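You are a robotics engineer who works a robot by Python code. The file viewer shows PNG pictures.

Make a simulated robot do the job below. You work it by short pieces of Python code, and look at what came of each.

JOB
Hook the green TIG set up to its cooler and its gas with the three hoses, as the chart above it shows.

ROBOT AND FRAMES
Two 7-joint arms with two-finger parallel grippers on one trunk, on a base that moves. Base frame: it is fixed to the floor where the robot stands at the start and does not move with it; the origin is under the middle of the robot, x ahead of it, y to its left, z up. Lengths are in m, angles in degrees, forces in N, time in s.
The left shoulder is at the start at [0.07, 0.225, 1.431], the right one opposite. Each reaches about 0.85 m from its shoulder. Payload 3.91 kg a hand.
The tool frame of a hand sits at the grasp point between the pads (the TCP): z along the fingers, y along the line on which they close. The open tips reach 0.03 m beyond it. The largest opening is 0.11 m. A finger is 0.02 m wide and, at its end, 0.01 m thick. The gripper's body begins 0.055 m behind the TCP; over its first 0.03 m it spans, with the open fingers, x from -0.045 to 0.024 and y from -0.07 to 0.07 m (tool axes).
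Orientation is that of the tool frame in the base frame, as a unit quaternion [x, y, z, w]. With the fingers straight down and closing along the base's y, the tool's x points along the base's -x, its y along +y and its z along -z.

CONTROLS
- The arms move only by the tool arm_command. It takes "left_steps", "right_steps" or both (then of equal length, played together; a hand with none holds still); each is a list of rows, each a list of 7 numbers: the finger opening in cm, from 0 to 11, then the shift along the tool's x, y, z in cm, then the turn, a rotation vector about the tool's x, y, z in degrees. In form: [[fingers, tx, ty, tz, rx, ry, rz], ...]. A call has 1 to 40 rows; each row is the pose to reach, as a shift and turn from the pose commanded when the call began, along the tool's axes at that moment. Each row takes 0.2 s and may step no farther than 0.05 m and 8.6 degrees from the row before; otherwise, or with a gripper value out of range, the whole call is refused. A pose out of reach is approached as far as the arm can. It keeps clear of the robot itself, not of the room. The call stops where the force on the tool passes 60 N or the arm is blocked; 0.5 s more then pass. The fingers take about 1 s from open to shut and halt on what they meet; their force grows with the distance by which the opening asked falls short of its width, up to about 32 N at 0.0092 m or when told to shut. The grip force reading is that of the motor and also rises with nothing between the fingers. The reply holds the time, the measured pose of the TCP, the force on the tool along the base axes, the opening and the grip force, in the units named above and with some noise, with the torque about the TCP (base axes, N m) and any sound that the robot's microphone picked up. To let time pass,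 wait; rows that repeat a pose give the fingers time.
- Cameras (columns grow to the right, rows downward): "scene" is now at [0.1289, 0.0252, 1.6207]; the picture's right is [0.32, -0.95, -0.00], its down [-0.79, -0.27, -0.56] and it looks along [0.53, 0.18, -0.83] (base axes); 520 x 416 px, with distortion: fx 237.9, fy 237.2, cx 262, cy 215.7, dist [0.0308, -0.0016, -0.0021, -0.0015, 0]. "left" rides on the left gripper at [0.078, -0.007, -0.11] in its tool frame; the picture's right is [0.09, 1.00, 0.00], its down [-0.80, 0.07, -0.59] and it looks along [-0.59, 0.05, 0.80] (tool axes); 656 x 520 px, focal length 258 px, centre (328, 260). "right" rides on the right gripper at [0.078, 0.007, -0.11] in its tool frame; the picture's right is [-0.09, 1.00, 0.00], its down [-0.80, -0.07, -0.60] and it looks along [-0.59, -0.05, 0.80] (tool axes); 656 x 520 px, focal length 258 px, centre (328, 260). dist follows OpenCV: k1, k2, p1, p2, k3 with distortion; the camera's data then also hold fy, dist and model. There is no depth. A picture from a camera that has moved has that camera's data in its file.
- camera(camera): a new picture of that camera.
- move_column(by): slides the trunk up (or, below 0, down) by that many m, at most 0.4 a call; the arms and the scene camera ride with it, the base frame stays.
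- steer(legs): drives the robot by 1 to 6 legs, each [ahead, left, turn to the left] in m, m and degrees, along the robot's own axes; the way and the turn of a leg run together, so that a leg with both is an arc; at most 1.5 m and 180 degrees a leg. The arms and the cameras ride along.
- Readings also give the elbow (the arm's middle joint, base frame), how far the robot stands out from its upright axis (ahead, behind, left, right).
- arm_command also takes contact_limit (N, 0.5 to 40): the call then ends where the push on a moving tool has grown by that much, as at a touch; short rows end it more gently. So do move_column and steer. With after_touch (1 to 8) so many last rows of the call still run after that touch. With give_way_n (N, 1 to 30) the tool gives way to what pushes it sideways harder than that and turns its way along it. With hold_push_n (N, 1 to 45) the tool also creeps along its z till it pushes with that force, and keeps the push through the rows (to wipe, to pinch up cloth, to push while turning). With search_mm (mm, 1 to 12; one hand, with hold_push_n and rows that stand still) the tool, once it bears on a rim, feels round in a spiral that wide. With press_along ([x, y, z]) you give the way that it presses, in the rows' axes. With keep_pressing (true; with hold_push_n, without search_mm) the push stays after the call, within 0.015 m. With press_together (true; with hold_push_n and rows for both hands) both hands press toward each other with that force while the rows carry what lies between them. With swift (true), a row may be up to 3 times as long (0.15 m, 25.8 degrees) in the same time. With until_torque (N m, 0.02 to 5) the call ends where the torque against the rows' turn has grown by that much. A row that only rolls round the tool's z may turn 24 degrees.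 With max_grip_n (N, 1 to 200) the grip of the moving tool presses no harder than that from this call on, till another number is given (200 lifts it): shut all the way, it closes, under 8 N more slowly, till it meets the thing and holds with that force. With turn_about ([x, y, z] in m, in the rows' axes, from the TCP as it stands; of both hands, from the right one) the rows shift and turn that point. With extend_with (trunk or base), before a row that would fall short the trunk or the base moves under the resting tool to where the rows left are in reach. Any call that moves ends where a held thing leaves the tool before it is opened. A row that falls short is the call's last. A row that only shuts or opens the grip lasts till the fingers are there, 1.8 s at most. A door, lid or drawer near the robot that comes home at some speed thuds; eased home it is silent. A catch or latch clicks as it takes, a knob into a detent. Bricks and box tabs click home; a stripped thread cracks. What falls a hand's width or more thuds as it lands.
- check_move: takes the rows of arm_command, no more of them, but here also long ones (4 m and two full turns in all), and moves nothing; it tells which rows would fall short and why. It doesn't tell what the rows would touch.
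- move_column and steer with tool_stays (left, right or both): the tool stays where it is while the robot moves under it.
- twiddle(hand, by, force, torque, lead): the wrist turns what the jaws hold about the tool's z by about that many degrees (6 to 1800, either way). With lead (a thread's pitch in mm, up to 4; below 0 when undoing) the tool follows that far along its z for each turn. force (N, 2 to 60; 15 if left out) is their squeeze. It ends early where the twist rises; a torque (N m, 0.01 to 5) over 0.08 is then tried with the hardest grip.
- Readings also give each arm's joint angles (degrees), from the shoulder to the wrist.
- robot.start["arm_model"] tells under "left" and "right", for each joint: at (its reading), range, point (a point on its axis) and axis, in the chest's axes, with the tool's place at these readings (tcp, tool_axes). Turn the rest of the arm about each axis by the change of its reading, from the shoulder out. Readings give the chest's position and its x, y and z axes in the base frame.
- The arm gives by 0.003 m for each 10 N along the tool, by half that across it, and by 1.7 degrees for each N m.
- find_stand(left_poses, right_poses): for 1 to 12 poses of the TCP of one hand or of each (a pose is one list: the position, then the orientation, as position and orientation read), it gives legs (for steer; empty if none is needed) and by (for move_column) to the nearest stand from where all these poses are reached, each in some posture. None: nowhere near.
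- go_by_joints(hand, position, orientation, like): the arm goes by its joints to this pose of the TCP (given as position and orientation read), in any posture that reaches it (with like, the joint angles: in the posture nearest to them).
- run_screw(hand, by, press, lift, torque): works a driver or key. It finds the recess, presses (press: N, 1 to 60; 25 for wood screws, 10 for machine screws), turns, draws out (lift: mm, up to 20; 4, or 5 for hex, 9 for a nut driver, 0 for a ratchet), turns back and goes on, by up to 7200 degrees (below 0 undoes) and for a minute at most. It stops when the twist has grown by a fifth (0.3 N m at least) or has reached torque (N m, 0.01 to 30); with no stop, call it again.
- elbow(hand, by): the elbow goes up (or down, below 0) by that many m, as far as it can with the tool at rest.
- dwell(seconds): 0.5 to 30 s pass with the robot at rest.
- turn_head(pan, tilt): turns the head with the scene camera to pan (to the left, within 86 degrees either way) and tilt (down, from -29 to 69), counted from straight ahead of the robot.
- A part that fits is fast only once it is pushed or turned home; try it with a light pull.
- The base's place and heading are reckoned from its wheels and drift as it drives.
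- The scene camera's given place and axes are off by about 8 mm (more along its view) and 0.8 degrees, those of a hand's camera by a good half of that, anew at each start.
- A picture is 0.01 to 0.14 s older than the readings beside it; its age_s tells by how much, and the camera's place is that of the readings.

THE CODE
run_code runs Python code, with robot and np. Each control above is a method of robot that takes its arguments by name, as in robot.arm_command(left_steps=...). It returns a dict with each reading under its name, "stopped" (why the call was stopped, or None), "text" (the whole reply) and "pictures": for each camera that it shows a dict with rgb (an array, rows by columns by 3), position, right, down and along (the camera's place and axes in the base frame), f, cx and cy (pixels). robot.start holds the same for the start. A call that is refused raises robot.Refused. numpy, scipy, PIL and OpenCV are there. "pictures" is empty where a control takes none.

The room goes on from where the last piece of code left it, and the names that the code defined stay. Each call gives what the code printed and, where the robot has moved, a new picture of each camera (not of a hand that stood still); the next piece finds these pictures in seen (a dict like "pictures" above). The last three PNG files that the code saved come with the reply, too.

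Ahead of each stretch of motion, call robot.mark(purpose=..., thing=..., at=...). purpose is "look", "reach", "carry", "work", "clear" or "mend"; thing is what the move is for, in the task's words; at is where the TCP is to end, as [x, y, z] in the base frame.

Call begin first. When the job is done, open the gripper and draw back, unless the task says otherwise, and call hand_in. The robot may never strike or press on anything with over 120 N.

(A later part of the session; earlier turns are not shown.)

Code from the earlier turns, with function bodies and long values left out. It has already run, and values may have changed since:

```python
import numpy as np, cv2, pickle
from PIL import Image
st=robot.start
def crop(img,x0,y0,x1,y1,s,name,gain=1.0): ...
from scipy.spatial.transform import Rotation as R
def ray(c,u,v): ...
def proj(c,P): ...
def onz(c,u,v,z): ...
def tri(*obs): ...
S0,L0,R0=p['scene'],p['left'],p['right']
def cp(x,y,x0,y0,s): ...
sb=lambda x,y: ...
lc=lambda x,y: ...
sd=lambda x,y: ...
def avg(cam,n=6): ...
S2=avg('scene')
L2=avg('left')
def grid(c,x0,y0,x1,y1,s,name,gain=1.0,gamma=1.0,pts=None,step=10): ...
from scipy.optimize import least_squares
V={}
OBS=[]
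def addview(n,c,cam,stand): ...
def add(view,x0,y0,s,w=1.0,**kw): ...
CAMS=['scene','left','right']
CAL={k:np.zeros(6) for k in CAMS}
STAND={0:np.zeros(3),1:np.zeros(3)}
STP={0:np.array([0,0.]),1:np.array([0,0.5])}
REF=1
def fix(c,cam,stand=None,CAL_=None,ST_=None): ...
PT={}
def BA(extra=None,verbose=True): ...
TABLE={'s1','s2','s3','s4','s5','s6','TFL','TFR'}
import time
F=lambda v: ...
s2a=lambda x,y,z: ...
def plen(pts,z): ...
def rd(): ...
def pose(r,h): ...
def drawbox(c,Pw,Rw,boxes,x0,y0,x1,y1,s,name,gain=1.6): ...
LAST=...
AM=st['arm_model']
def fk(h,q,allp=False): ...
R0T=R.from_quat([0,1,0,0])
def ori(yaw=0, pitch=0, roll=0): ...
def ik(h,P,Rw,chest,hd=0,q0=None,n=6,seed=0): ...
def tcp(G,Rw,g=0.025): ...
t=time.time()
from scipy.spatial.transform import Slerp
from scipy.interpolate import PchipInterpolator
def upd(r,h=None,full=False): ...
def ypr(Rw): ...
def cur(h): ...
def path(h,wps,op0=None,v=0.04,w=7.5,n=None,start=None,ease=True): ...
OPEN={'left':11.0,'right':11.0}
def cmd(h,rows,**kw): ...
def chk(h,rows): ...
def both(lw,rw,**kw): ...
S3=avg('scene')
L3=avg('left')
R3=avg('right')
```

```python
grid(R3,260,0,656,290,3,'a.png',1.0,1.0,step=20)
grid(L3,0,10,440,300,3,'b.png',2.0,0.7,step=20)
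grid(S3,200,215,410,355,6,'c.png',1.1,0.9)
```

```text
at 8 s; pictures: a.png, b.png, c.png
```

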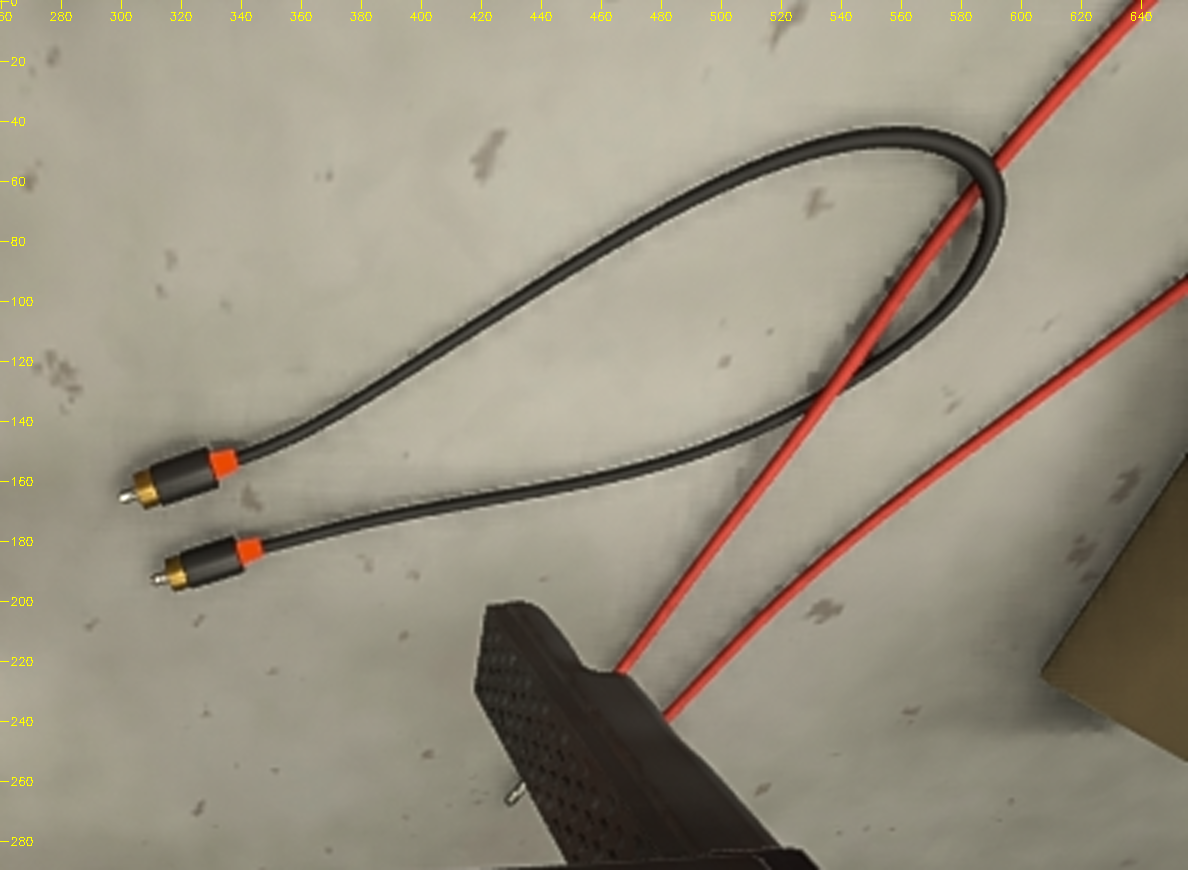

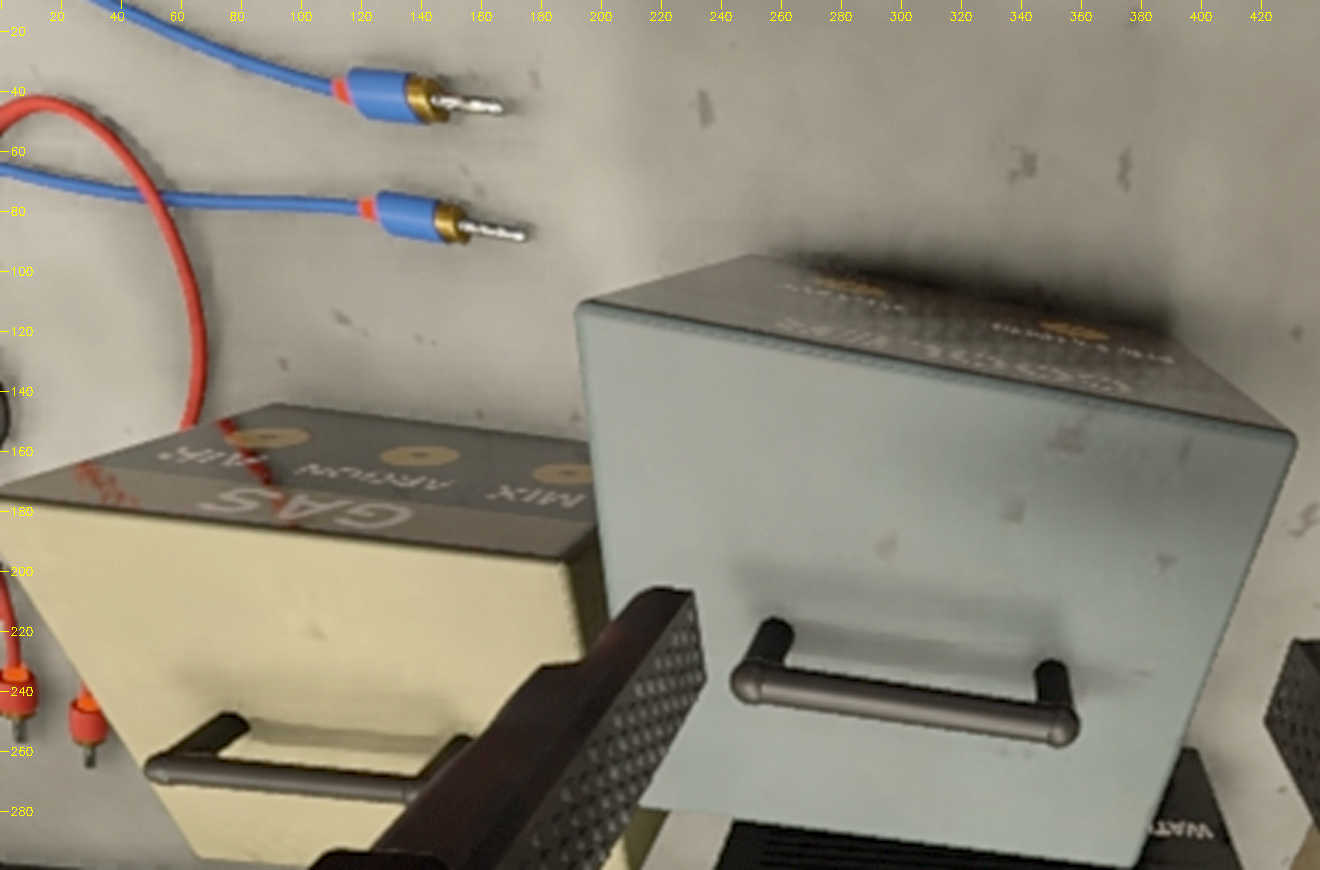

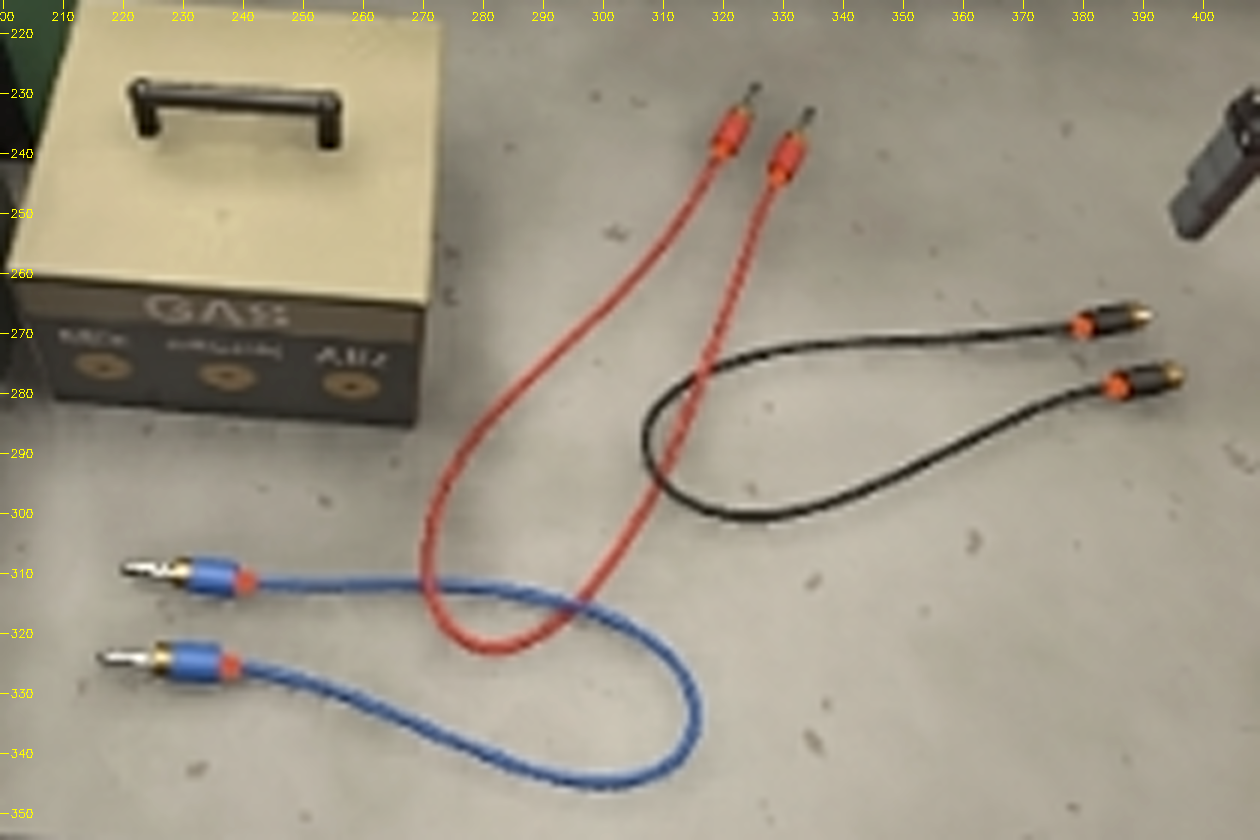

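```python
def newstand(k):
    global REF
    STAND[k]=np.zeros(3); STP[k]=np.array(LAST['robot x, y, heading'][:2]); REF=k
newstand(2)
addview('S3',S3,'scene',2);addview('L3',L3,'left',2);addview('R3',R3,'right',2)
add('R3',260,0,3,k1o=(224,463),k2o=(249,550),s5=(488,156),s7=(816,203),s8=(824,610),s9=(250,496),s10=(725,362),s11=(63,377),gBBR=(1042,673),k1t=(119,498),k2t=(151,580),r2t=(508,802))
add('R2',200,170,5,s7=(891,207),s9=(281,489),s10=(834,352))
add('R0',480,180,6,s11=(238,232),k1t=(268,407),k2t=(249,519),r2t=(666,823),r1t=(742,857),r1o=(950,731),r2o=(872,692))
add('S3',200,215,6,k1o=(1116,385),k2o=(1081,326),s5=(974,543),s6=(814,582),s7=(751,489),s8=(615,234),s4=(324,500),s11=(1240,458),r1=(731,132),r2=(789,157),r1t=(758,85),r2t=(812,109),b2=(213,576),b1=(194,662),
    gTFR=(429,302),gBFR=(415,427),gTFL=(7,265),mix=(103,367),argon=(227,376),air=(351,385),ghL=(148,130),ghR=(329,143),b1t=(98,657),b2t=(121,568),b1o=(230,667),b2o=(245,581),r1o=(721,158),r2o=(780,184))
add('S3',130,120,6,tTFR=(398,520),tTBR=(467,299),thR=(268,391),cTBR=(392,657),cTFR=(270,992),gTBL=(501,568),gTBR=(861,591),hR=(201,752))
add('S2',160,135,6,hR=(405,433),hL=(224,417))
add('S2',255,190,7,s8=(576,237),r1t=(711,92),r2t=(772,115))
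add('S0',85,80,6,gBBR=(969,573))
add('L3',0,10,3,s1=(704,108),s2=(1023,165),s3=(1125,168),s4=(340,318),b1=(379,96),b2=(407,216),b1t=(505,107),b2t=(529,235),b1o=(340,91),b2o=(367,208),cTFR=(577,303),cTFL=(1297,435),cBFR=(750,255),air=(268,437),argon=(420,456),gBFR=(277,404),gTFL=(565,561),hR=(750,684),hL=(1058,726),cTBL=(1136,867),tBFL=(1196,748))
add('S2',160,135,6,cTBL=(187,338))
add('L2',0,130,4,tBFL=(1275,699),b1t=(363,116),b2t=(412,222))
add('L3',0,0,1,TFL=(562,27))
add('S3',0,0,1,TFL=(42,343))
TABLE|={'s7','s8','s9','s10','s11'}
t=time.time();BA();print(time.time()-t)
for n in sorted(PT): print(n,PT[n])
ZT=np.mean([PT[n][2] for n in TABLE]);print('table',ZT)
```

```text
S0 rms 0.41 [('TFL', [-1.7, -1.0]), ('TFR', [-1.4, -0.4])] dv [0.3 0.1 0. ] [-0.02 -0.05  0.03]
L0 rms 0.23 [] dv [ 0.3 -0.4  0.2] [ 0.01  0.04 -0.04]
R0 rms 0.19 [] dv [-0.1  0.3 -0.2] [-0.06 -0.04  0.19]
S2 rms 0.25 [] dv [ 0.  -0.2 -0.2] [0.02 0.05 0.06]
L2 rms 0.31 [] dv [ 0.  -0.3  0. ] [ 0.04 -0.07  0.02]
R2 rms 0.25 [] dv [ 0.1  0.5 -0.4] [ 0.04 -0.03 -0.09]
S3 rms 0.30 [('gTFL', [-0.3, 1.5])] dv [-0.3  0.1  0.1] [ 0.    0.03 -0.09]
L3 rms 0.36 [('b1', [-0.1, -1.7])] dv [-0.4  0.5 -0.1] [-0.01  0.02  0.03]
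R3 rms 0.24 [] dv [ 0.2 -0.6  0.5] [ 0.04  0.03 -0.1 ]
scene [  2.5   3.7 -13.5] [-0.01  0.89  0.1 ]
left [-0.5 -3.1  6.5] [ 0.38 -0.07  0.08]
right [ 1.8  3.2 -4.3] [ 0.13 -0.37 -0.24]
stand 0 [-5.8 -6.2] -0.2815374979305022
stand 1 [-3.4  0.5] 0.02920269075267262
16.50069260597229
TFL [0.4348 0.9896 0.8193]
TFR [ 0.3841 -0.3098  0.8163]
air [0.6326 0.3532 0.8812]
argon [0.6356 0.4231 0.881 ]
b1 [0.4954 0.4275 0.8379]
b1o [0.4965 0.4091 0.8345]
b1t [0.4967 0.4795 0.8368]
b2 [0.5391 0.4234 0.8363]
b2o [0.5383 0.4058 0.8363]
b2t [0.5435 0.475  0.8312]
cBFL [0.5615 0.79   0.8236]
cBFR [0.5441 0.5754 0.8228]
cTBL [0.7617 0.7808 1.007 ]
cTBR [0.7268 0.5583 1.0228]
cTFL [0.5624 0.7905 1.0183]
cTFR [0.5443 0.5747 1.0185]
flow [0.547  0.6329 0.8807]
gBBR [0.8195 0.3077 0.8219]
gBFL [0.6442 0.5318 0.8212]
gBFR [0.6333 0.3157 0.8235]
gTBL [0.8285 0.5243 0.9787]
gTBR [0.8188 0.3074 0.9804]
gTFL [0.6421 0.5316 0.978 ]
gTFR [0.6323 0.3144 0.98  ]
ghL [0.7316 0.4694 0.9841]
ghR [0.7261 0.3689 0.9849]
hL [0.6483 0.7239 1.0616]
hR [0.6433 0.6237 1.0572]
hfL [0.6487 0.7249 1.0233]
k1o [ 0.6746 -0.1046  0.8333]
k1t [ 0.6862 -0.1525  0.8317]
k2o [ 0.714  -0.0961  0.8319]
k2t [ 0.7255 -0.1437  0.8307]
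mix [0.6376 0.4931 0.8817]
r1 [0.8533 0.1019 0.8277]
r1o [0.8371 0.1097 0.8265]
r1t [0.8961 0.0771 0.8263]
r2 [0.8334 0.0665 0.8286]
r2o [0.8154 0.0734 0.828 ]
r2t [0.8763 0.0429 0.8267]
ret [0.5556 0.7325 0.8803]
s1 [0.4891 0.5607 0.821 ]
s10 [0.6573 0.1026 0.8209]
s11 [ 0.6382 -0.1696  0.8205]
s2 [0.4975 0.7054 0.8207]
s3 [0.495  0.7527 0.8208]
s4 [0.588  0.365  0.8213]
s5 [ 0.5815 -0.0024  0.8216]
s6 [0.5557 0.0916 0.8206]
s7 [0.6065 0.1201 0.8214]
s8 [0.7745 0.1849 0.8199]
s9 [ 0.6941 -0.0942  0.8208]
tBFL [0.8176 0.865  0.8229]
tTBR [0.9947 0.5643 1.0435]
tTFR [0.8121 0.569  1.0376]
thR [0.9061 0.6662 1.043 ]
table 0.8203830368811785
at 8 s; pictures: none, as the robot has not moved
```

```python
G=PT['r1'].copy(); Rg=ori(-29,28)
pre=tcp(G,Rg)-Rg.apply([0,0,0.06])
robot.mark(purpose="reach",thing="red hose",at=tcp(G,Rg).tolist())
upd(robot.move_column(by=-0.06,tool_stays='left'))
rows=path('right',[(pre+[-0.04,-0.04,0.05],ori(-22,22),4.5),(pre,Rg,3.4)])
chk('right',rows)
chk('right',path('right',[(pre,Rg,3.4),(tcp(G,Rg),Rg,3.4)]))
```

```text
left t 9.9 P [0.5849, 0.6967, 1.1678] ypr [-0.1 -0.   0. ] F [0.1, 0.2, 0.0] T [0.04, -0.01, 0.0] open 0.1098 grip 0.0 q [-32.1, 119.2, 29.4, 111.5, -74.9, 20.3, 129.3] elb [0.3225, 0.8163, 1.4912]
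right t 9.9 P [0.6648, -0.1098, 1.0054] ypr [-0.2 -0.1 -0. ] F [-0.7, 1.1, 0.6] T [-0.02, -0.03, -0.02] open 0.1099 grip 0.1 q [21.4, 14.6, 16.1, 82.5, 23.1, -108.6, -42.5] elb [0.3463, 0.0302, 1.1076]
base [0.1513, 0.3355, -0.0] chest z 1.3702 stopped None
9 rows: every row is in reach
13 rows: right hand would fall short: row 3 (row 3: the arm would meet the robot's body; short by 0.017 m and 2.0 degrees; another posture of the arm reaches the last pose; with extend_with the robot looks for a place from which the rows are in reach)
at 10 s; pictures: scene, right
```

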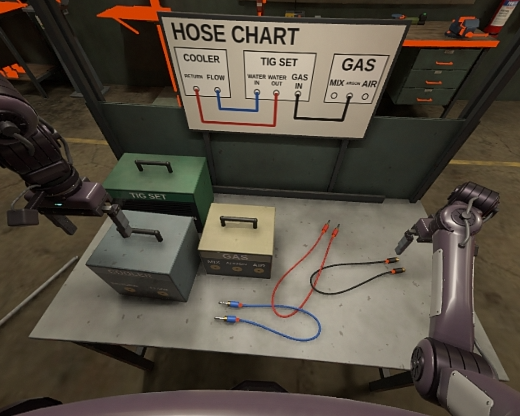

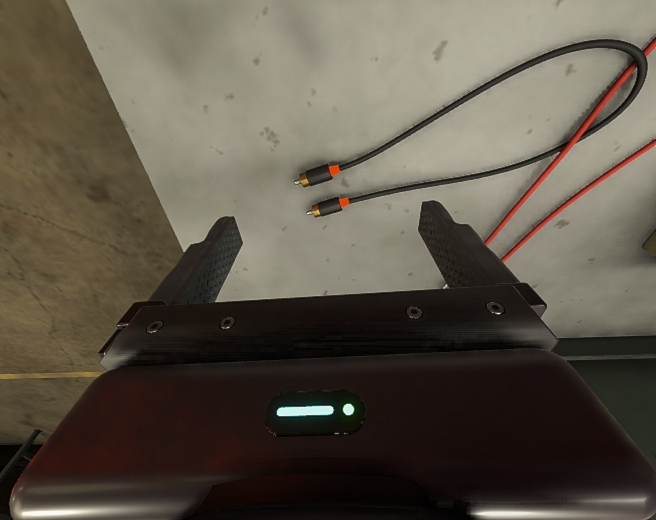

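```python
w=[(pre+[-0.04,-0.04,0.05],ori(-22,22),4.5),(pre,Rg,3.4)]
rows=path('right',w)
rows2=rows+path('right',[(tcp(G,Rg),Rg,3.4)],n=1,v=1,w=1)[-1:] if False else None
def rel(h,P,Q,op,start=None):
    P0,Rc=start or cur(h); return [float(op)]+(Rc.inv().apply(np.array(P)-P0)*100).tolist()+(Rc.inv()*Q).as_rotvec(degrees=True).tolist()
t=robot.check_move(right_steps=rows+[rel('right',tcp(G,Rg),Rg,3.4)])['text'];print(t)
if 'every row' in t:
    cmd('right',rows)
    R4=avg('right')
    c=fix(R4,'right')
    grid(R4,200,120,460,310,5,'a.png',1.1,0.9,pts=proj(c,np.array([PT[k] for k in('r1','r1o','r1t','r2','r2t')])),step=20)
```

```text
every row is in reach
right t 13.8 P [0.8178, 0.1218, 0.9055] ypr [-28.8  27.9  -0.1] F [0.1, -0.1, -0.2] T [0.0, 0.0, -0.01] open 0.0347 grip 0.0 q [31.6, -11.2, -0.4, 53.3, 41.8, -52.5, -7.9] elb [0.3965, 0.169, 1.1299]
base [0.1513, 0.3355, -0.0] chest z 1.3707 stopped None right joints allow a turn about the tool's z of: [0.0, -350.0]
at 14 s; pictures: scene, right, a.png
```

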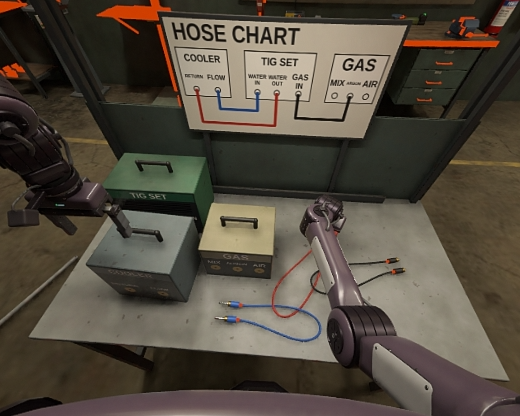

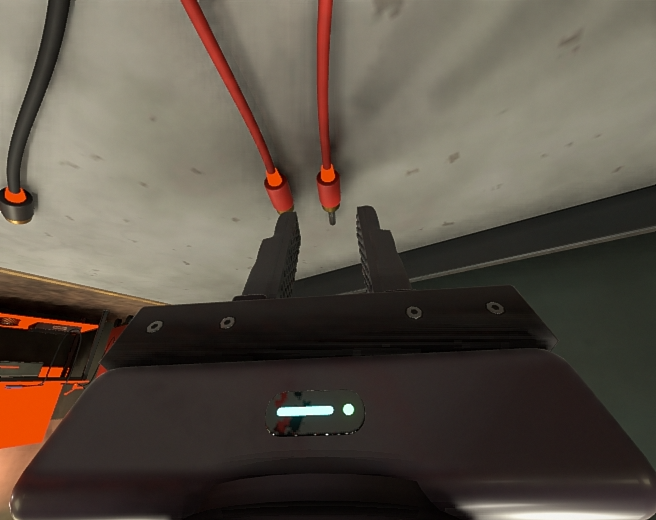

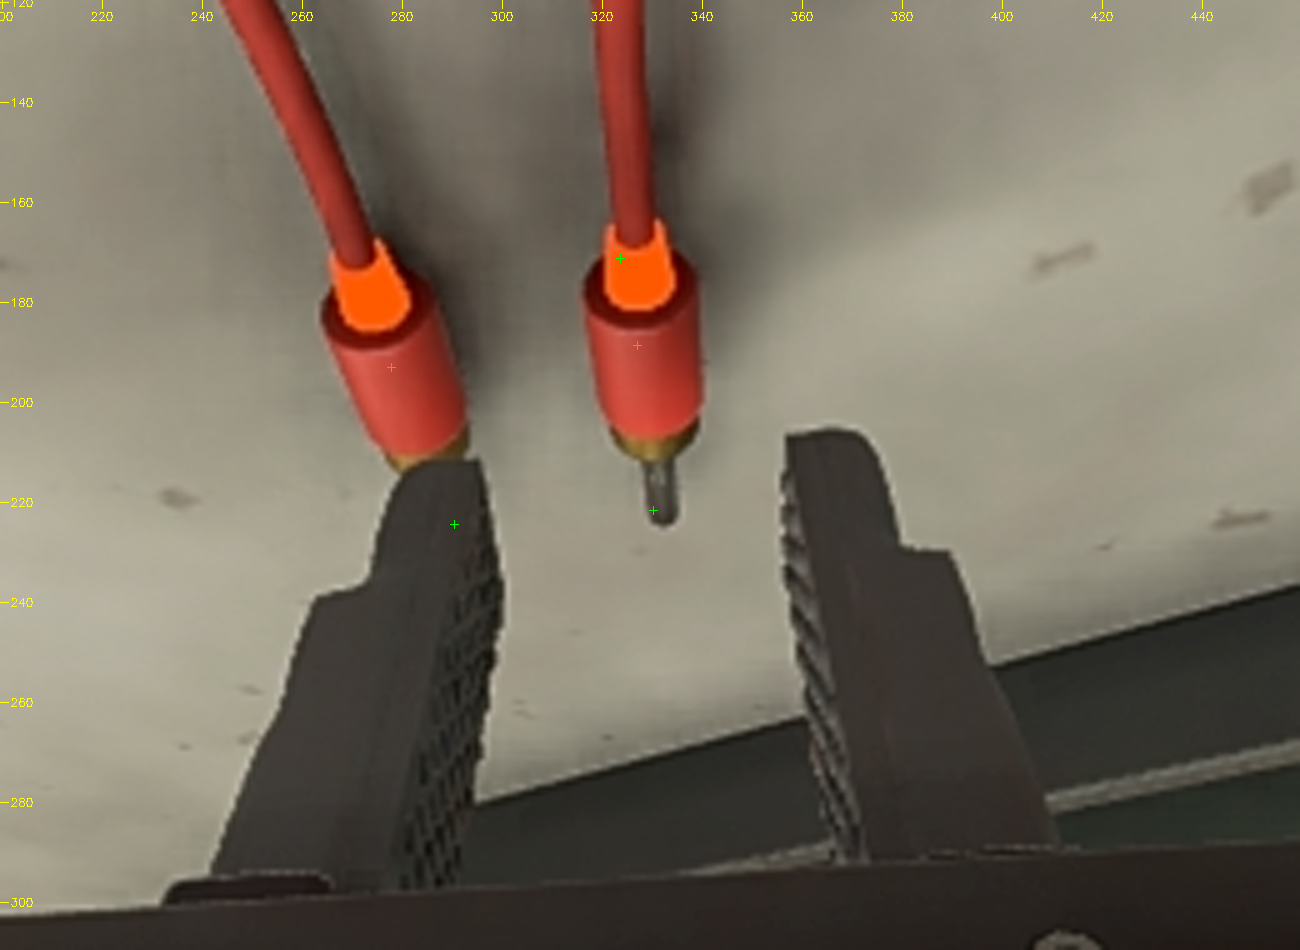

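```python
def camtool(c,P,Q):
    M=np.stack([c['right'],c['down'],c['along']],1)
    return Q.inv().apply(c['position']-P),Q.inv().as_matrix()@M
for c,h,rr in((R0,'right',st),(L0,'left',st),(R4,'right',LAST)): print(h,*camtool(c,*pose(rr,h)))
def nomcam(h):
    s=1 if h=='right' else -1
    al=np.array([-0.591,-0.052*s,0.805]); rt=np.array([-0.0876*s,0.996,0.0]); al/=np.linalg.norm(al); rt-=al*(rt@al); rt/=np.linalg.norm(rt)
    return dict(position=np.array([0.078,0.007*s,-0.11]),right=rt,down=np.cross(al,rt),along=al,f=258.,cx=328.,cy=260.)
def toolcam(h,CAL_=None): return fix(nomcam(h),h,None,CAL_)
TIPS={'right':[((.01,-.05495,.03),(233.6,216.2)),((-.01,-.05495,.03),(242.4,242.8)),((.01,.05495,.03),(422,202)),((-.01,.05495,.03),(418,230.6)),
 ((.01,-.01735,.03),(295.4,211.8)),((-.01,-.01735,.03),(300.2,237.6)),((.01,.01735,.03),(356.8,206.8)),((-.01,.01735,.03),(356,231.6))],
 'left':[((.01,-.0549,.03),cp(123,108,200,180,4)),((-.01,-.0549,.03),cp(143,222,200,180,4)),((.01,.0549,.03),cp(926,172,200,180,4)),((-.01,.0549,.03),cp(886,281,200,180,4))]}
for h in TIPS:
    for P,uv in TIPS[h]: print(h,P,np.round(uv,1),np.round(proj(toolcam(h),np.array(P))-uv,1),np.round(proj(nomcam(h),np.array(P))-uv,1))
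```

```text
right [ 0.0794  0.0062 -0.1099] [[-0.087  -0.8006 -0.5928]
 [ 0.9962 -0.0692 -0.0529]
 [ 0.0013 -0.5952  0.8035]]
left [ 0.0768 -0.0072 -0.1112] [[ 0.0863 -0.8008 -0.5926]
 [ 0.9962  0.0701  0.0504]
 [ 0.0011 -0.5948  0.8039]]
right [ 0.0778  0.0069 -0.1105] [[-0.0883 -0.8008 -0.5924]
 [ 0.9962 -0.0721 -0.051 ]
 [-0.0019 -0.5946  0.804 ]]
right (0.01, -0.05495, 0.03) [233.6 216.2] [4.  0.1] [2.3 3.9]
right (-0.01, -0.05495, 0.03) [242.4 242.8] [4.  0.5] [2.6 4.7]
right (0.01, 0.05495, 0.03) [422 202] [-5.3  0.2] [-1.8  3.3]
right (-0.01, 0.05495, 0.03) [418.  230.6] [-4.8  0.7] [-1.8  4.2]
right (0.01, -0.01735, 0.03) [295.4 211.8] [ 1.9 -0.2] [2.  3.3]
right (-0.01, -0.01735, 0.03) [300.2 237.6] [1.8 1.7] [2.1 5.7]
right (0.01, 0.01735, 0.03) [356.8 206.8] [-3.   0.4] [-1.2  3.6]
right (-0.01, 0.01735, 0.03) [356.  231.6] [-1.3  3.9] [0.3 7.6]
left (0.01, -0.0549, 0.03) [230.4 206.6] [2.6 3.7] [ 5.5 -1.4]
left (-0.01, -0.0549, 0.03) [235.4 235.1] [1.9 5.6] [ 4.5 -0.4]
left (0.01, 0.0549, 0.03) [431.1 222.6] [-6.   2.7] [-11.1  -2.6]
left (-0.01, 0.0549, 0.03) [421.1 249.9] [-5.8  3.7] [-10.2  -2.4]
at 14 s; pictures: none, as the robot has not moved
```

```python
from scipy.sparse import lil_matrix
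TIPOFF=np.zeros(3)
def BA(verbose=True,frozen=False):
    global TIPOFF
    cnt={}
    for o in OBS: cnt[o[1]]=cnt.get(o[1],0)+1
    names=sorted(n for n in cnt if cnt[n]>1)
    for n in names:
        if n not in PT: PT[n]=tri(*[(fix(*V[o[0]]),o[2],o[3]) for o in OBS if o[1]==n])[0]
    sts=[s for s in STAND if s!=REF]; vs=list(V); ix={n:i for i,n in enumerate(names)}
    x=np.r_[np.concatenate([CAL[k] for k in CAMS]),TIPOFF,np.concatenate([STAND[s] for s in sts]),np.zeros(6*len(vs)),np.concatenate([PT[n] for n in names])]
    a=21+3*len(sts); b=a+6*len(vs)
    byv={v:[o for o in OBS if o[0]==v and o[1] in ix] for v in vs}
    idx={v:np.array([ix[o[1]] for o in byv[v]],int) for v in vs}; UV={v:np.array([[o[2],o[3]] for o in byv[v]]) for v in vs}; W={v:np.array([[o[4]] for o in byv[v]]) for v in vs}
    tb=np.array([ix[n] for n in names if n in TABLE])
    def f(x,rep=False):
        C={k:x[6*i:6*i+6] for i,k in enumerate(CAMS)};S={s:x[21+3*i:24+3*i] for i,s in enumerate(sts)};P=x[b:].reshape(-1,3);to=x[18:21];res=[]
        for i,v in enumerate(vs):
            dv=x[a+6*i:a+6*i+6]
            if byv[v]:
                c=fix(*V[v],CAL_={V[v][1]:C[V[v][1]]+dv},ST_=S)
                e=np.atleast_2d(proj(c,P[idx[v]]))-UV[v]
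                if rep: print(v,'rms %.2f'%np.sqrt((e**2).mean()),[(o[1],np.round(q,1).tolist()) for o,q in zip(byv[v],e) if np.abs(q).max()>1.3],'dv',np.round(dv[:3]*1e3,1),np.round(np.degrees(dv[3:]),2))
                res.append((e*W[v]/0.45).ravel())
            res.append(dv/np.r_[[0.0007]*3,[np.radians(0.12)]*3])
        for h in TIPS:
            Q=np.array([t[0] for t in TIPS[h]]); Q=Q+np.sign(Q)*to
            e=proj(toolcam(h,C),Q)-np.array([t[1] for t in TIPS[h]]); res.append((e/np.array([0.7,1.2])).ravel())
            if rep: print('tips',h,np.round(e,1).tolist())
        res.append(to/np.array([.001,.002,.001]))
        for k in CAMS: res.append(C[k]/((1 if k=='scene' else 0.55)*np.r_[0.005,0.005,0.008,[np.radians(0.6)]*3]))
        for s in sts: res.append(S[s]/np.r_[0.008,0.008,np.radians(0.6)])
        res.append((P[tb,2]-P[tb,2].mean())/0.0007)
        return np.concatenate(res)
    for it in range(5):
        r0=f(x); J=np.empty((len(r0),len(x)))
        for j in range(len(x)):
            y=x.copy();y[j]+=1e-6;J[:,j]=(f(y)-r0)/1e-6
        w=1/np.sqrt(np.sqrt(1+(r0/2)**2))
        dx=np.linalg.lstsq(J*w[:,None],-r0*w,rcond=None)[0]; x=x+dx
        if np.abs(dx).max()<1e-4: break
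    for i,k in enumerate(CAMS): CAL[k]=x[6*i:6*i+6].copy()
    TIPOFF=x[18:21].copy()
    for i,s in enumerate(sts): STAND[s]=x[21+3*i:24+3*i].copy()
    for n in names: PT[n]=x[b+3*ix[n]:b+3*ix[n]+3].copy()
    if verbose:
        f(x,True)
        for k in CAMS: print(k,np.round(CAL[k][:3]*1e3,1),np.round(np.degrees(CAL[k][3:]),2))
        print('tipoff',TIPOFF*1e3,'table',x[b:].reshape(-1,3)[tb,2].mean())
        for s in sts: print('stand',s,np.round(STAND[s][:2]*1e3,1),np.round(np.degrees(STAND[s][2]),2))
TIPS['right'].pop(7)
addview('R4',R4,'right',2)
add('R4',200,120,5,w=0.6,r1t=(663,519))
add('R4',0,0,1,w=0.5,s8=(387,8))
t=time.time();BA();print(time.time()-t)
ZT=np.mean([PT[n][2] for n in TABLE])
# plug outline model: list of (s0,s1,radius) along the axis from the body's middle
def outline(c,C,d,parts,n=36):
    d=np.array(d)/np.linalg.norm(d); e1=np.cross(d,[0.1,0.2,1]);e1/=np.linalg.norm(e1);e2=np.cross(d,e1);a=np.linspace(0,2*np.pi,n,endpoint=False);out=[]
    ring=np.outer(np.cos(a),e1)+np.outer(np.sin(a),e2)
    for s0,s1,r_ in parts:
        uv=proj(c,np.r_[C+d*s0+r_*ring,C+d*s1+r_*ring]).astype(np.float32); out.append(cv2.convexHull(uv)[:,0])
    return out
def overlay(c,polys,x0,y0,x1,y1,s,name,gain=1.1,gamma=0.9,pts=None,step=10):
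    grid(c,x0,y0,x1,y1,s,name,gain,gamma,pts,step); im=np.array(Image.open(name))
    for q in polys: cv2.polylines(im,[np.round((np.array(q)-[x0,y0]+0.5)*s*16).astype(np.int32)],True,(0,255,255),1,cv2.LINE_AA,4)
    Image.fromarray(im).save(name)
WAT=[(-0.014,0.014,0.009),(0.014,0.022,0.008),(0.022,0.051,0.003)]
c=fix(R4,'right'); d=PT['r1t']-PT['r1o']; d[2]=0; d/=np.linalg.norm(d); print(PT['r1'],PT['r1t'],np.degrees(np.arctan2(d[1],d[0])))
C=PT['r1t']-0.05*d; C[2]=ZT+0.009
overlay(R4,outline(c,C,d,WAT),290,150,370,240,10,'a.png')
c=F('L3'); d2=PT['b2t']-PT['b2o']; d2/=np.linalg.norm(d2)
overlay(L3,outline(c,PT['b2t']-0.051*d2,d2,WAT),100,20,190,100,10,'b.png',2.0,0.7)
```

```text
S0 rms 0.45 [('TFL', [-1.9, -1.0]), ('TFR', [-1.5, -0.6])] dv [0.3 0.2 0.1] [-0.03 -0.01  0.01]
L0 rms 0.24 [] dv [ 0.2 -0.5  0.3] [ 0.04  0.01 -0.05]
R0 rms 0.20 [] dv [ 0.1  0.4 -0.2] [-0.05 -0.03  0.27]
S2 rms 0.25 [] dv [-0.  -0.2 -0.2] [0.01 0.04 0.08]
L2 rms 0.32 [] dv [ 0.1 -0.4  0.1] [ 0.05 -0.05  0.06]
R2 rms 0.30 [] dv [-0.1  1.  -0.8] [ 0.02 -0.05 -0.11]
S3 rms 0.31 [('gTFL', [-0.3, 1.5])] dv [-0.2  0.1  0.1] [ 0.03  0.01 -0.08]
L3 rms 0.35 [('b1', [-0.1, -1.7])] dv [-0.3  0.5  0.1] [-0.03  0.04  0.03]
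R3 rms 0.24 [] dv [-0.1 -0.1  0.5] [-0.06 -0.   -0.05]
R4 rms 0.18 [] dv [-0.2 -0.6 -0.4] [ 0.07 -0.01 -0.02]
tips right [[0.7, 0.4], [0.7, -0.2], [-0.5, -0.5], [-0.2, -1.0], [-0.4, -0.1], [-0.3, 0.8], [0.3, -0.1]]
tips left [[0.1, 0.0], [-0.5, 1.1], [0.1, -0.3], [0.2, -0.1]]
scene [  3.6   3.5 -11.4] [0.12 0.92 0.15]
left [-1.6 -1.1  9.2] [ 0.29 -0.06  0.11]
right [ 1.7  3.2 -1.4] [-0.03 -0.48 -0.14]
tipoff [-0.5688  1.3221 -0.738 ] table 0.8187783824538584
stand 0 [-5.9 -5.9] -0.29
stand 1 [-2.9  0.5] 0.06
4.853945970535278
[0.8579 0.1005 0.8266] [0.9007 0.0757 0.8254] -28.881479903353174
at 14 s; pictures: a.png, b.png
```

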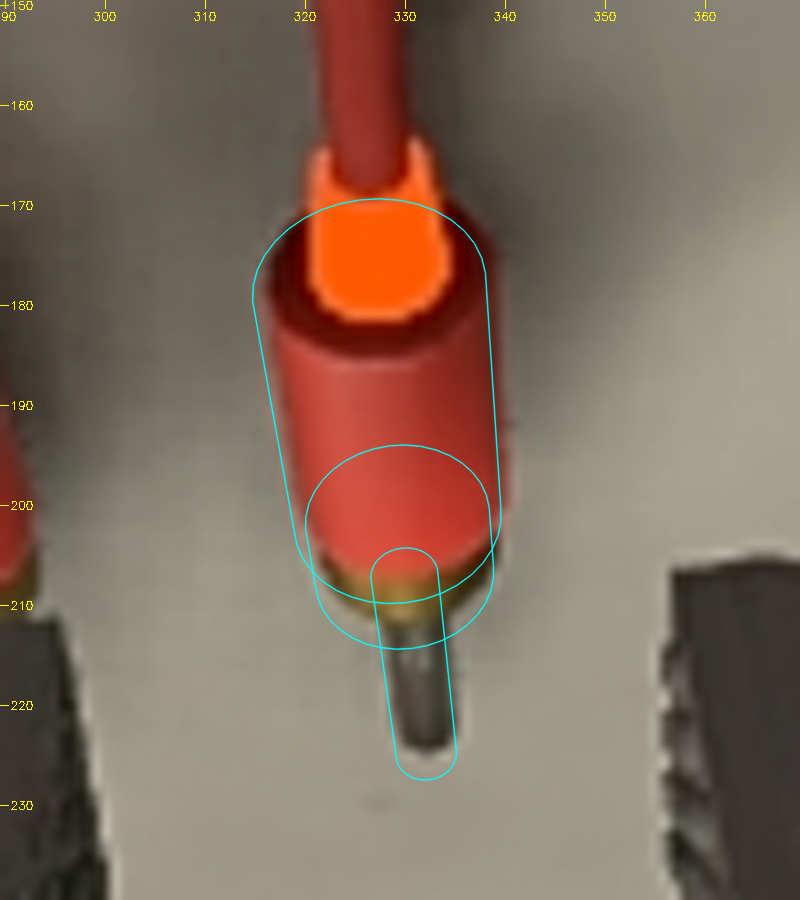

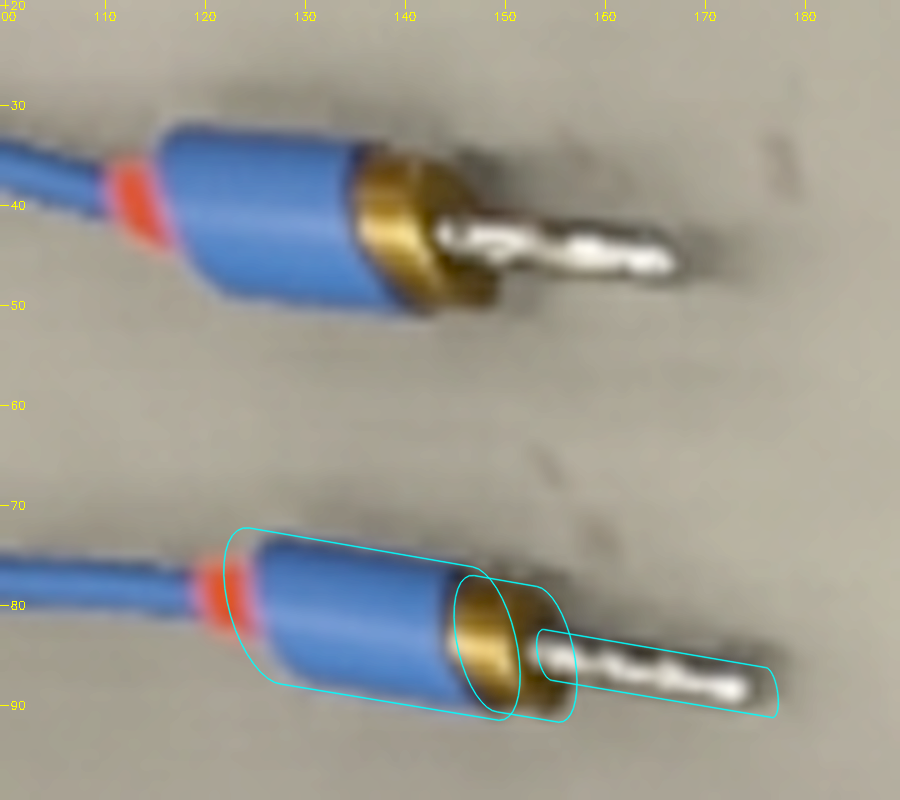

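```python
def plug_from(c,rear,tip,z,half=0.0135):
    A=onz(c,*rear,z);B=onz(c,*tip,z);d=(B-A);L=np.linalg.norm(d);d/=L
    print('rear',A,'tip',B,'len %.4f yaw %.1f'%(L,np.degrees(np.arctan2(d[1],d[0]))))
    return A+half*d,np.degrees(np.arctan2(d[1],d[0]))
def toolpose(c,h):
    n=nomcam(h); M=np.stack([c['right'],c['down'],c['along']],1); Mn=np.stack([n['right'],n['down'],n['along']],1)
    Q=R.from_matrix(M@Mn.T); return c['position']-Q.apply(n['position']),Q
def setpose(c,h):
    P,Q=toolpose(c,h); LAST[h+'_position']=P; LAST[h+'_orientation']=Q.as_quat(); return P,Q
print(cur('right')[0],setpose(R4,'right')[0])
C,yaw=plug_from(fix(R4,'right'),(327.6,177.8),(332,222),ZT+0.009)
def grasp(h,C,yaw,pitch,op,rad=0.009,zt=None):
    zt=ZT if zt is None else zt
    Q=ori(yaw,pitch); th=np.radians(pitch)
    g=0.0293-(rad-0.001-0.01*np.sin(th))/np.cos(th)
    G=np.array([C[0],C[1],zt+rad]); T=tcp(G,Q,g)
    cmd(h,path(h,[(T+[0,0,0.006],Q,op)],v=0.03))
    P0,Q0=cur(h); dn=Q0.inv().apply([0,0,-1.0]); lat=Q0.inv().apply(np.r_[(T-P0)[:2],0])*0
    rows=[[op]+(dn*k*0.2).tolist()+[0,0,0] for k in range(1,7)]
    up=(-dn*0.12).tolist()
    r=cmd(h,rows+[[op]+up+[0,0,0]],contact_limit=3,after_touch=1)
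    return g,T
g,T=grasp('right',C,yaw,28,3.3);print(g,T)
R5=avg('right');c=fix(R5,'right');d=R.from_euler('z',yaw,degrees=True).apply([1,0,0])
WAT=[(-0.0135,0.0135,0.0088),(0.0135,0.0215,0.008),(0.0215,0.051,0.003)]
overlay(R5,outline(c,C,d,WAT),270,180,390,300,8,'a.png')
```

```text
[0.8178 0.1218 0.9055] [0.8179 0.1218 0.9063]
rear [0.8449 0.1076 0.8278] tip [0.8973 0.0779 0.8278] len 0.0602 yaw -29.6
right t 15.0 P [0.8478, 0.107, 0.8517] ypr [-29.7  27.9   0.1] F [0.4, 0.3, 0.4] T [-0.06, 0.02, 0.01] open 0.0334 grip 0.1 q [45.3, -8.0, 4.9, 22.9, 29.1, -38.4, 5.5] elb [0.4481, 0.1509, 1.1748]
base [0.1513, 0.3355, -0.0] chest z 1.3707 stopped None right joints allow a turn about the tool's z of: [180.0, -280.0]
right t 17.3 P [0.8478, 0.1069, 0.865] ypr [-29.7  27.9   0.1] F [0.4, 0.3, -0.8] T [0.02, 0.01, 0.0] open 0.0334 grip 0.0 q [42.6, -8.8, 5.0, 29.7, 31.7, -41.6, 2.0] elb [0.441, 0.1548, 1.1657]
base [0.1513, 0.3355, -0.0] chest z 1.3707 stopped None right joints allow a turn about the tool's z of: [290.0, -340.0] a touch in row 3; it went on from row 7
0.025556533911102474 [0.8462 0.1069 0.8503]
at 17 s; pictures: scene, right, a.png
```

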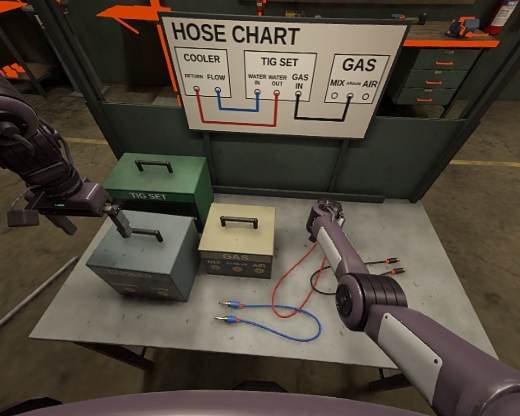

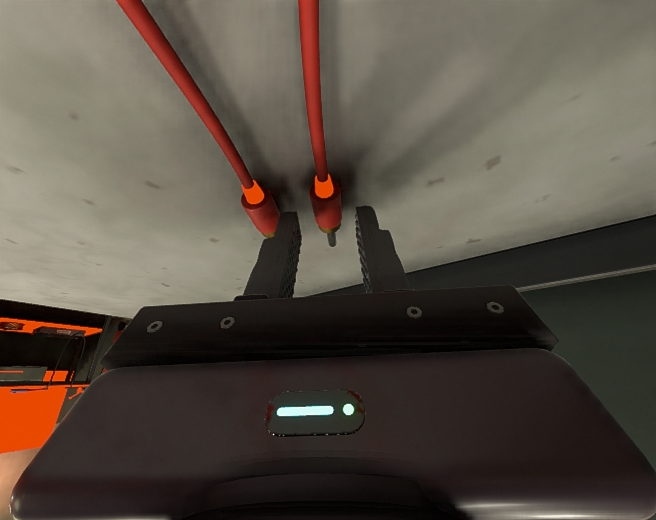

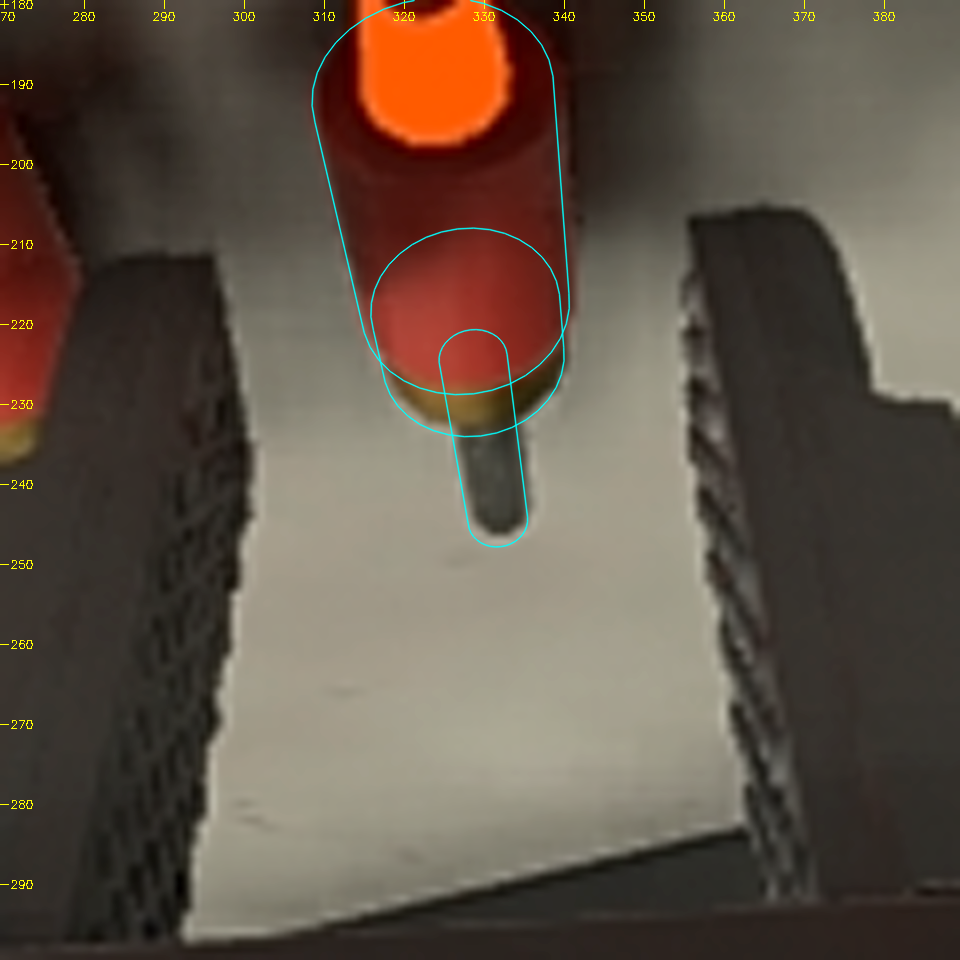

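```python
def step(h,dW,op=None,n=1,**kw):
    P0,Q0=cur(h); op=OPEN[h] if op is None else op; t=Q0.inv().apply(dW)*100
    return cmd(h,[[op]+(t*k/n).tolist()+[0,0,0] for k in range(1,n+1)],**kw)
r=step('right',[-0.001,0.0,-0.0122],n=2)
if r['right_position'][2]<0.8540:
    r=cmd('right',[[0,0,0,0,0,0,0]])
R6=avg('right');c=fix(R6,'right');print(toolpose(R6,'right')[0])
overlay(R6,outline(c,C,d,WAT),270,180,390,300,8,'a.png')
```

```text
right t 18.3 P [0.8454, 0.1062, 0.853] ypr [-29.7  28.    0.1] F [0.2, 0.3, 0.0] T [0.01, 0.0, 0.01] open 0.0334 grip 0.1 q [43.9, -8.4, 5.2, 25.6, 30.1, -39.2, 4.1] elb [0.4404, 0.1513, 1.1703]
base [0.1513, 0.3355, -0.0] chest z 1.3707 stopped None right joints allow a turn about the tool's z of: [200.0, -300.0]
right t 19.0 P [0.8453, 0.1061, 0.8531] ypr [-29.8  27.9  -0.1] F [-0.3, 0.3, 0.5] T [-0.02, 0.01, -0.03] open 0.0166 grip 31.8 q [44.1, -8.4, 5.2, 25.3, 30.1, -39.2, 4.1] elb [0.4404, 0.1513, 1.1703]
base [0.1513, 0.3355, -0.0] chest z 1.3708 stopped None right joints allow a turn about the tool's z of: [200.0, -300.0]
[0.847  0.1062 0.8545]
at 19 s; pictures: scene, right, a.png
```

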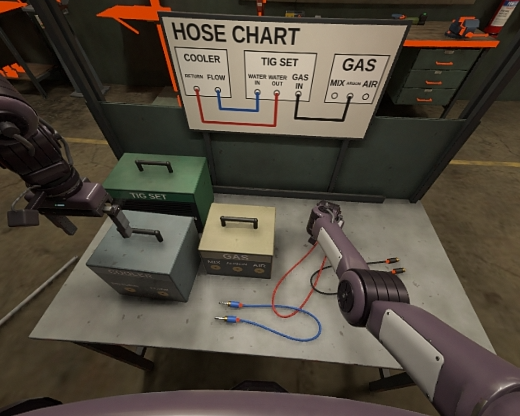

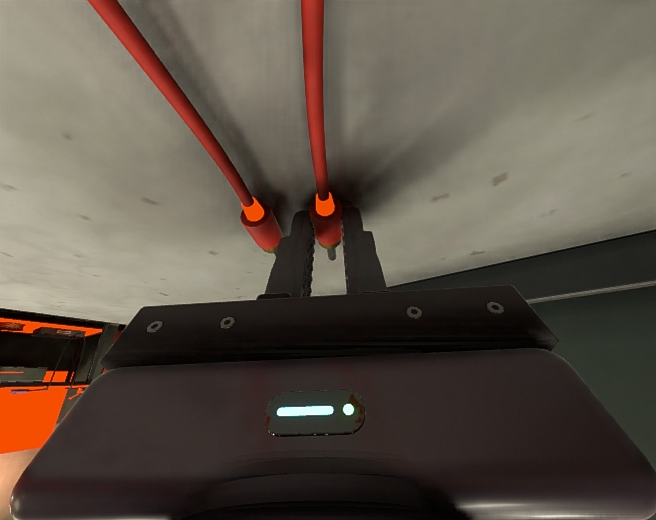

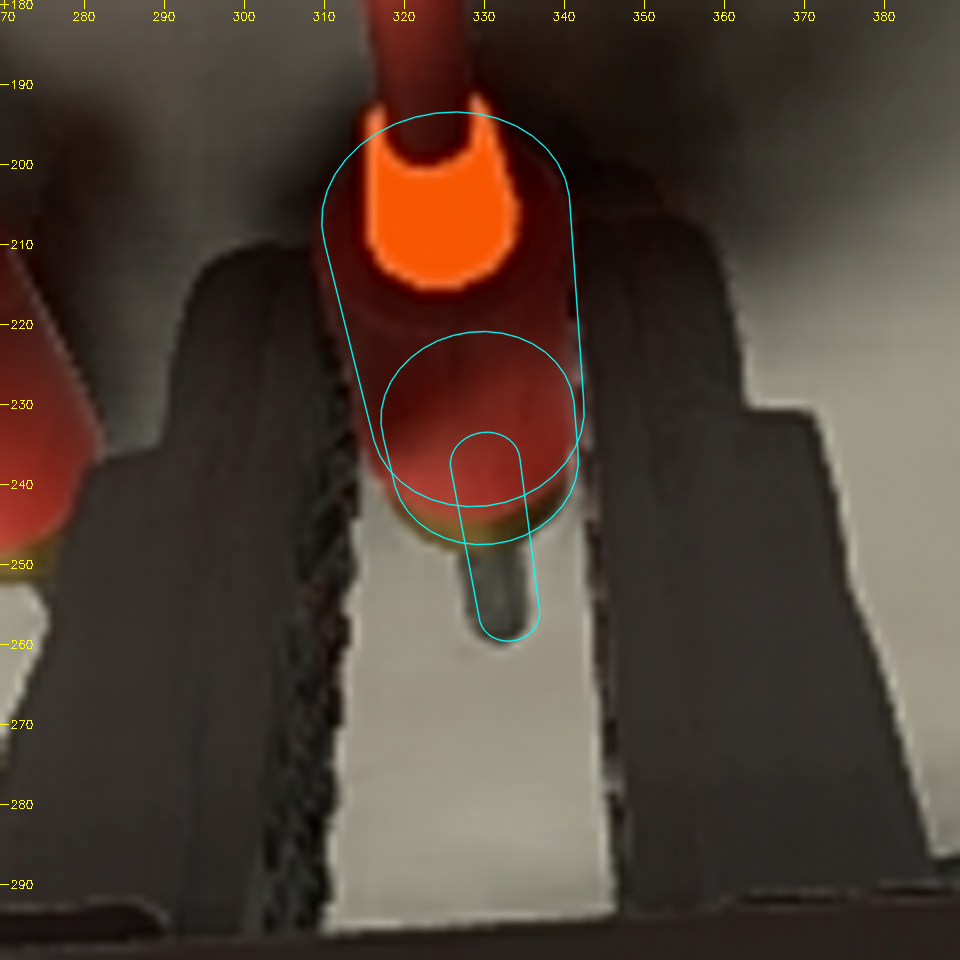

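```python
P0,Q0=toolpose(R6,'right')
Ct=Q0.inv().apply(C-P0); Ct[1]=0; dt=Q0.inv().apply(d); dt[1]=0; dt/=np.linalg.norm(dt); print(Ct,dt)
HOLD={'right':(Ct,dt)}
P1=np.array([0.56,0.17,1.13])
w1=[(P0+[-0.01,0.0,0.06],ori(-27,29),0),(np.array([0.70,0.14,1.05]),ori(-5,35),0),(P1,ori(15,40),0)]
rows=path('right',w1);chk('right',rows)
for P2,o in [([0.52,0.45,1.38],(50,70)),([0.52,0.42,1.45],(50,80)),([0.52,0.48,1.35],(45,60)),([0.55,0.45,1.40],(40,75))]:
    print(P2,o,robot.check_move(right_steps=rows+[rel('right',P2,ori(*o),0)])['text'])
for o in[(-4.6,28)]:
    print(robot.check_move(right_steps=rows+[rel('right',[0.52,0.45,1.38],ori(50,70),0),rel('right',[0.46,0.375,0.93],ori(*o),0),rel('right',[0.52,0.37,0.905],ori(*o),0)])['text'])
```

```text
[0.0029 0.     0.0287] [-0.8819  0.      0.4714]
12 rows: every row is in reach
[0.52, 0.45, 1.38] (50, 70) right hand would fall short: row 13 (row 13: joint 4, 5 at its end (1 is at the shoulder); short by 0.366 m and 44.0 degrees; another posture of the arm reaches the last pose; with extend_with the robot looks for a place from which the rows are in reach)
[0.52, 0.42, 1.45] (50, 80) right hand would fall short: row 13 (row 13: joint 4, 5 at its end (1 is at the shoulder); short by 0.399 m and 52.0 degrees; another posture of the arm reaches the last pose; with extend_with the robot looks for a place from which the rows are in reach)
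[0.52, 0.48, 1.35] (45, 60) right hand would fall short: row 13 (row 13: joint 4, 5 at its end (1 is at the shoulder); short by 0.367 m and 35.0 degrees; the last pose is in reach with the trunk moved by -0.05 m; with extend_with the robot looks for a place from which the rows are in reach)
[0.55, 0.45, 1.4] (40, 75) right hand would fall short: row 13 (row 13: joint 4, 5 at its end (1 is at the shoulder); short by 0.376 m and 42.0 degrees; another posture of the arm reaches the last pose; with extend_with the robot looks for a place from which the rows are in reach)
right hand would fall short: row 13, 14 (row 13: joint 4, 5 at its end (1 is at the shoulder); short by 0.366 m and 44.0 degrees; another posture of the arm reaches the last pose; with extend_with the robot looks for a place from which the rows are in reach)
at 19 s; pictures: scene
```

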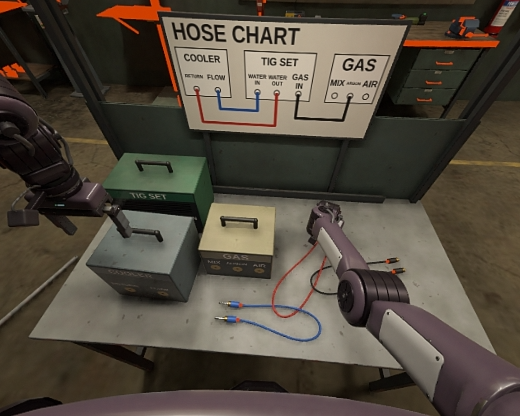

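```python
P1=np.array([0.63,0.17,1.13])
w1=[(P0+[-0.01,0.0,0.06],ori(-27,29),0),(np.array([0.73,0.14,1.05]),ori(-10,35),0),(P1,ori(10,45),0)]
rows=path('right',w1);chk('right',rows)
for P2,o in [([0.63,0.45,1.38],(45,70)),([0.63,0.45,1.38],(35,85)),([0.63,0.50,1.33],(45,65)),([0.63,0.55,1.28],(50,60)),([0.66,0.45,1.38],(35,75))]:
    print(P2,o,robot.check_move(right_steps=rows+[rel('right',P2,ori(*o),0),rel('right',[0.58,0.355,0.93],ori(-4.6,28),0),rel('right',[0.64,0.35,0.905],ori(-4.6,28),0)])['text'])
```

```text
11 rows: every row is in reach
[0.63, 0.45, 1.38] (45, 70) every row is in reach
[0.63, 0.45, 1.38] (35, 85) every row is in reach
[0.63, 0.5, 1.33] (45, 65) every row is in reach
[0.63, 0.55, 1.28] (50, 60) every row is in reach
[0.66, 0.45, 1.38] (35, 75) every row is in reach
at 19 s; pictures: scene
```

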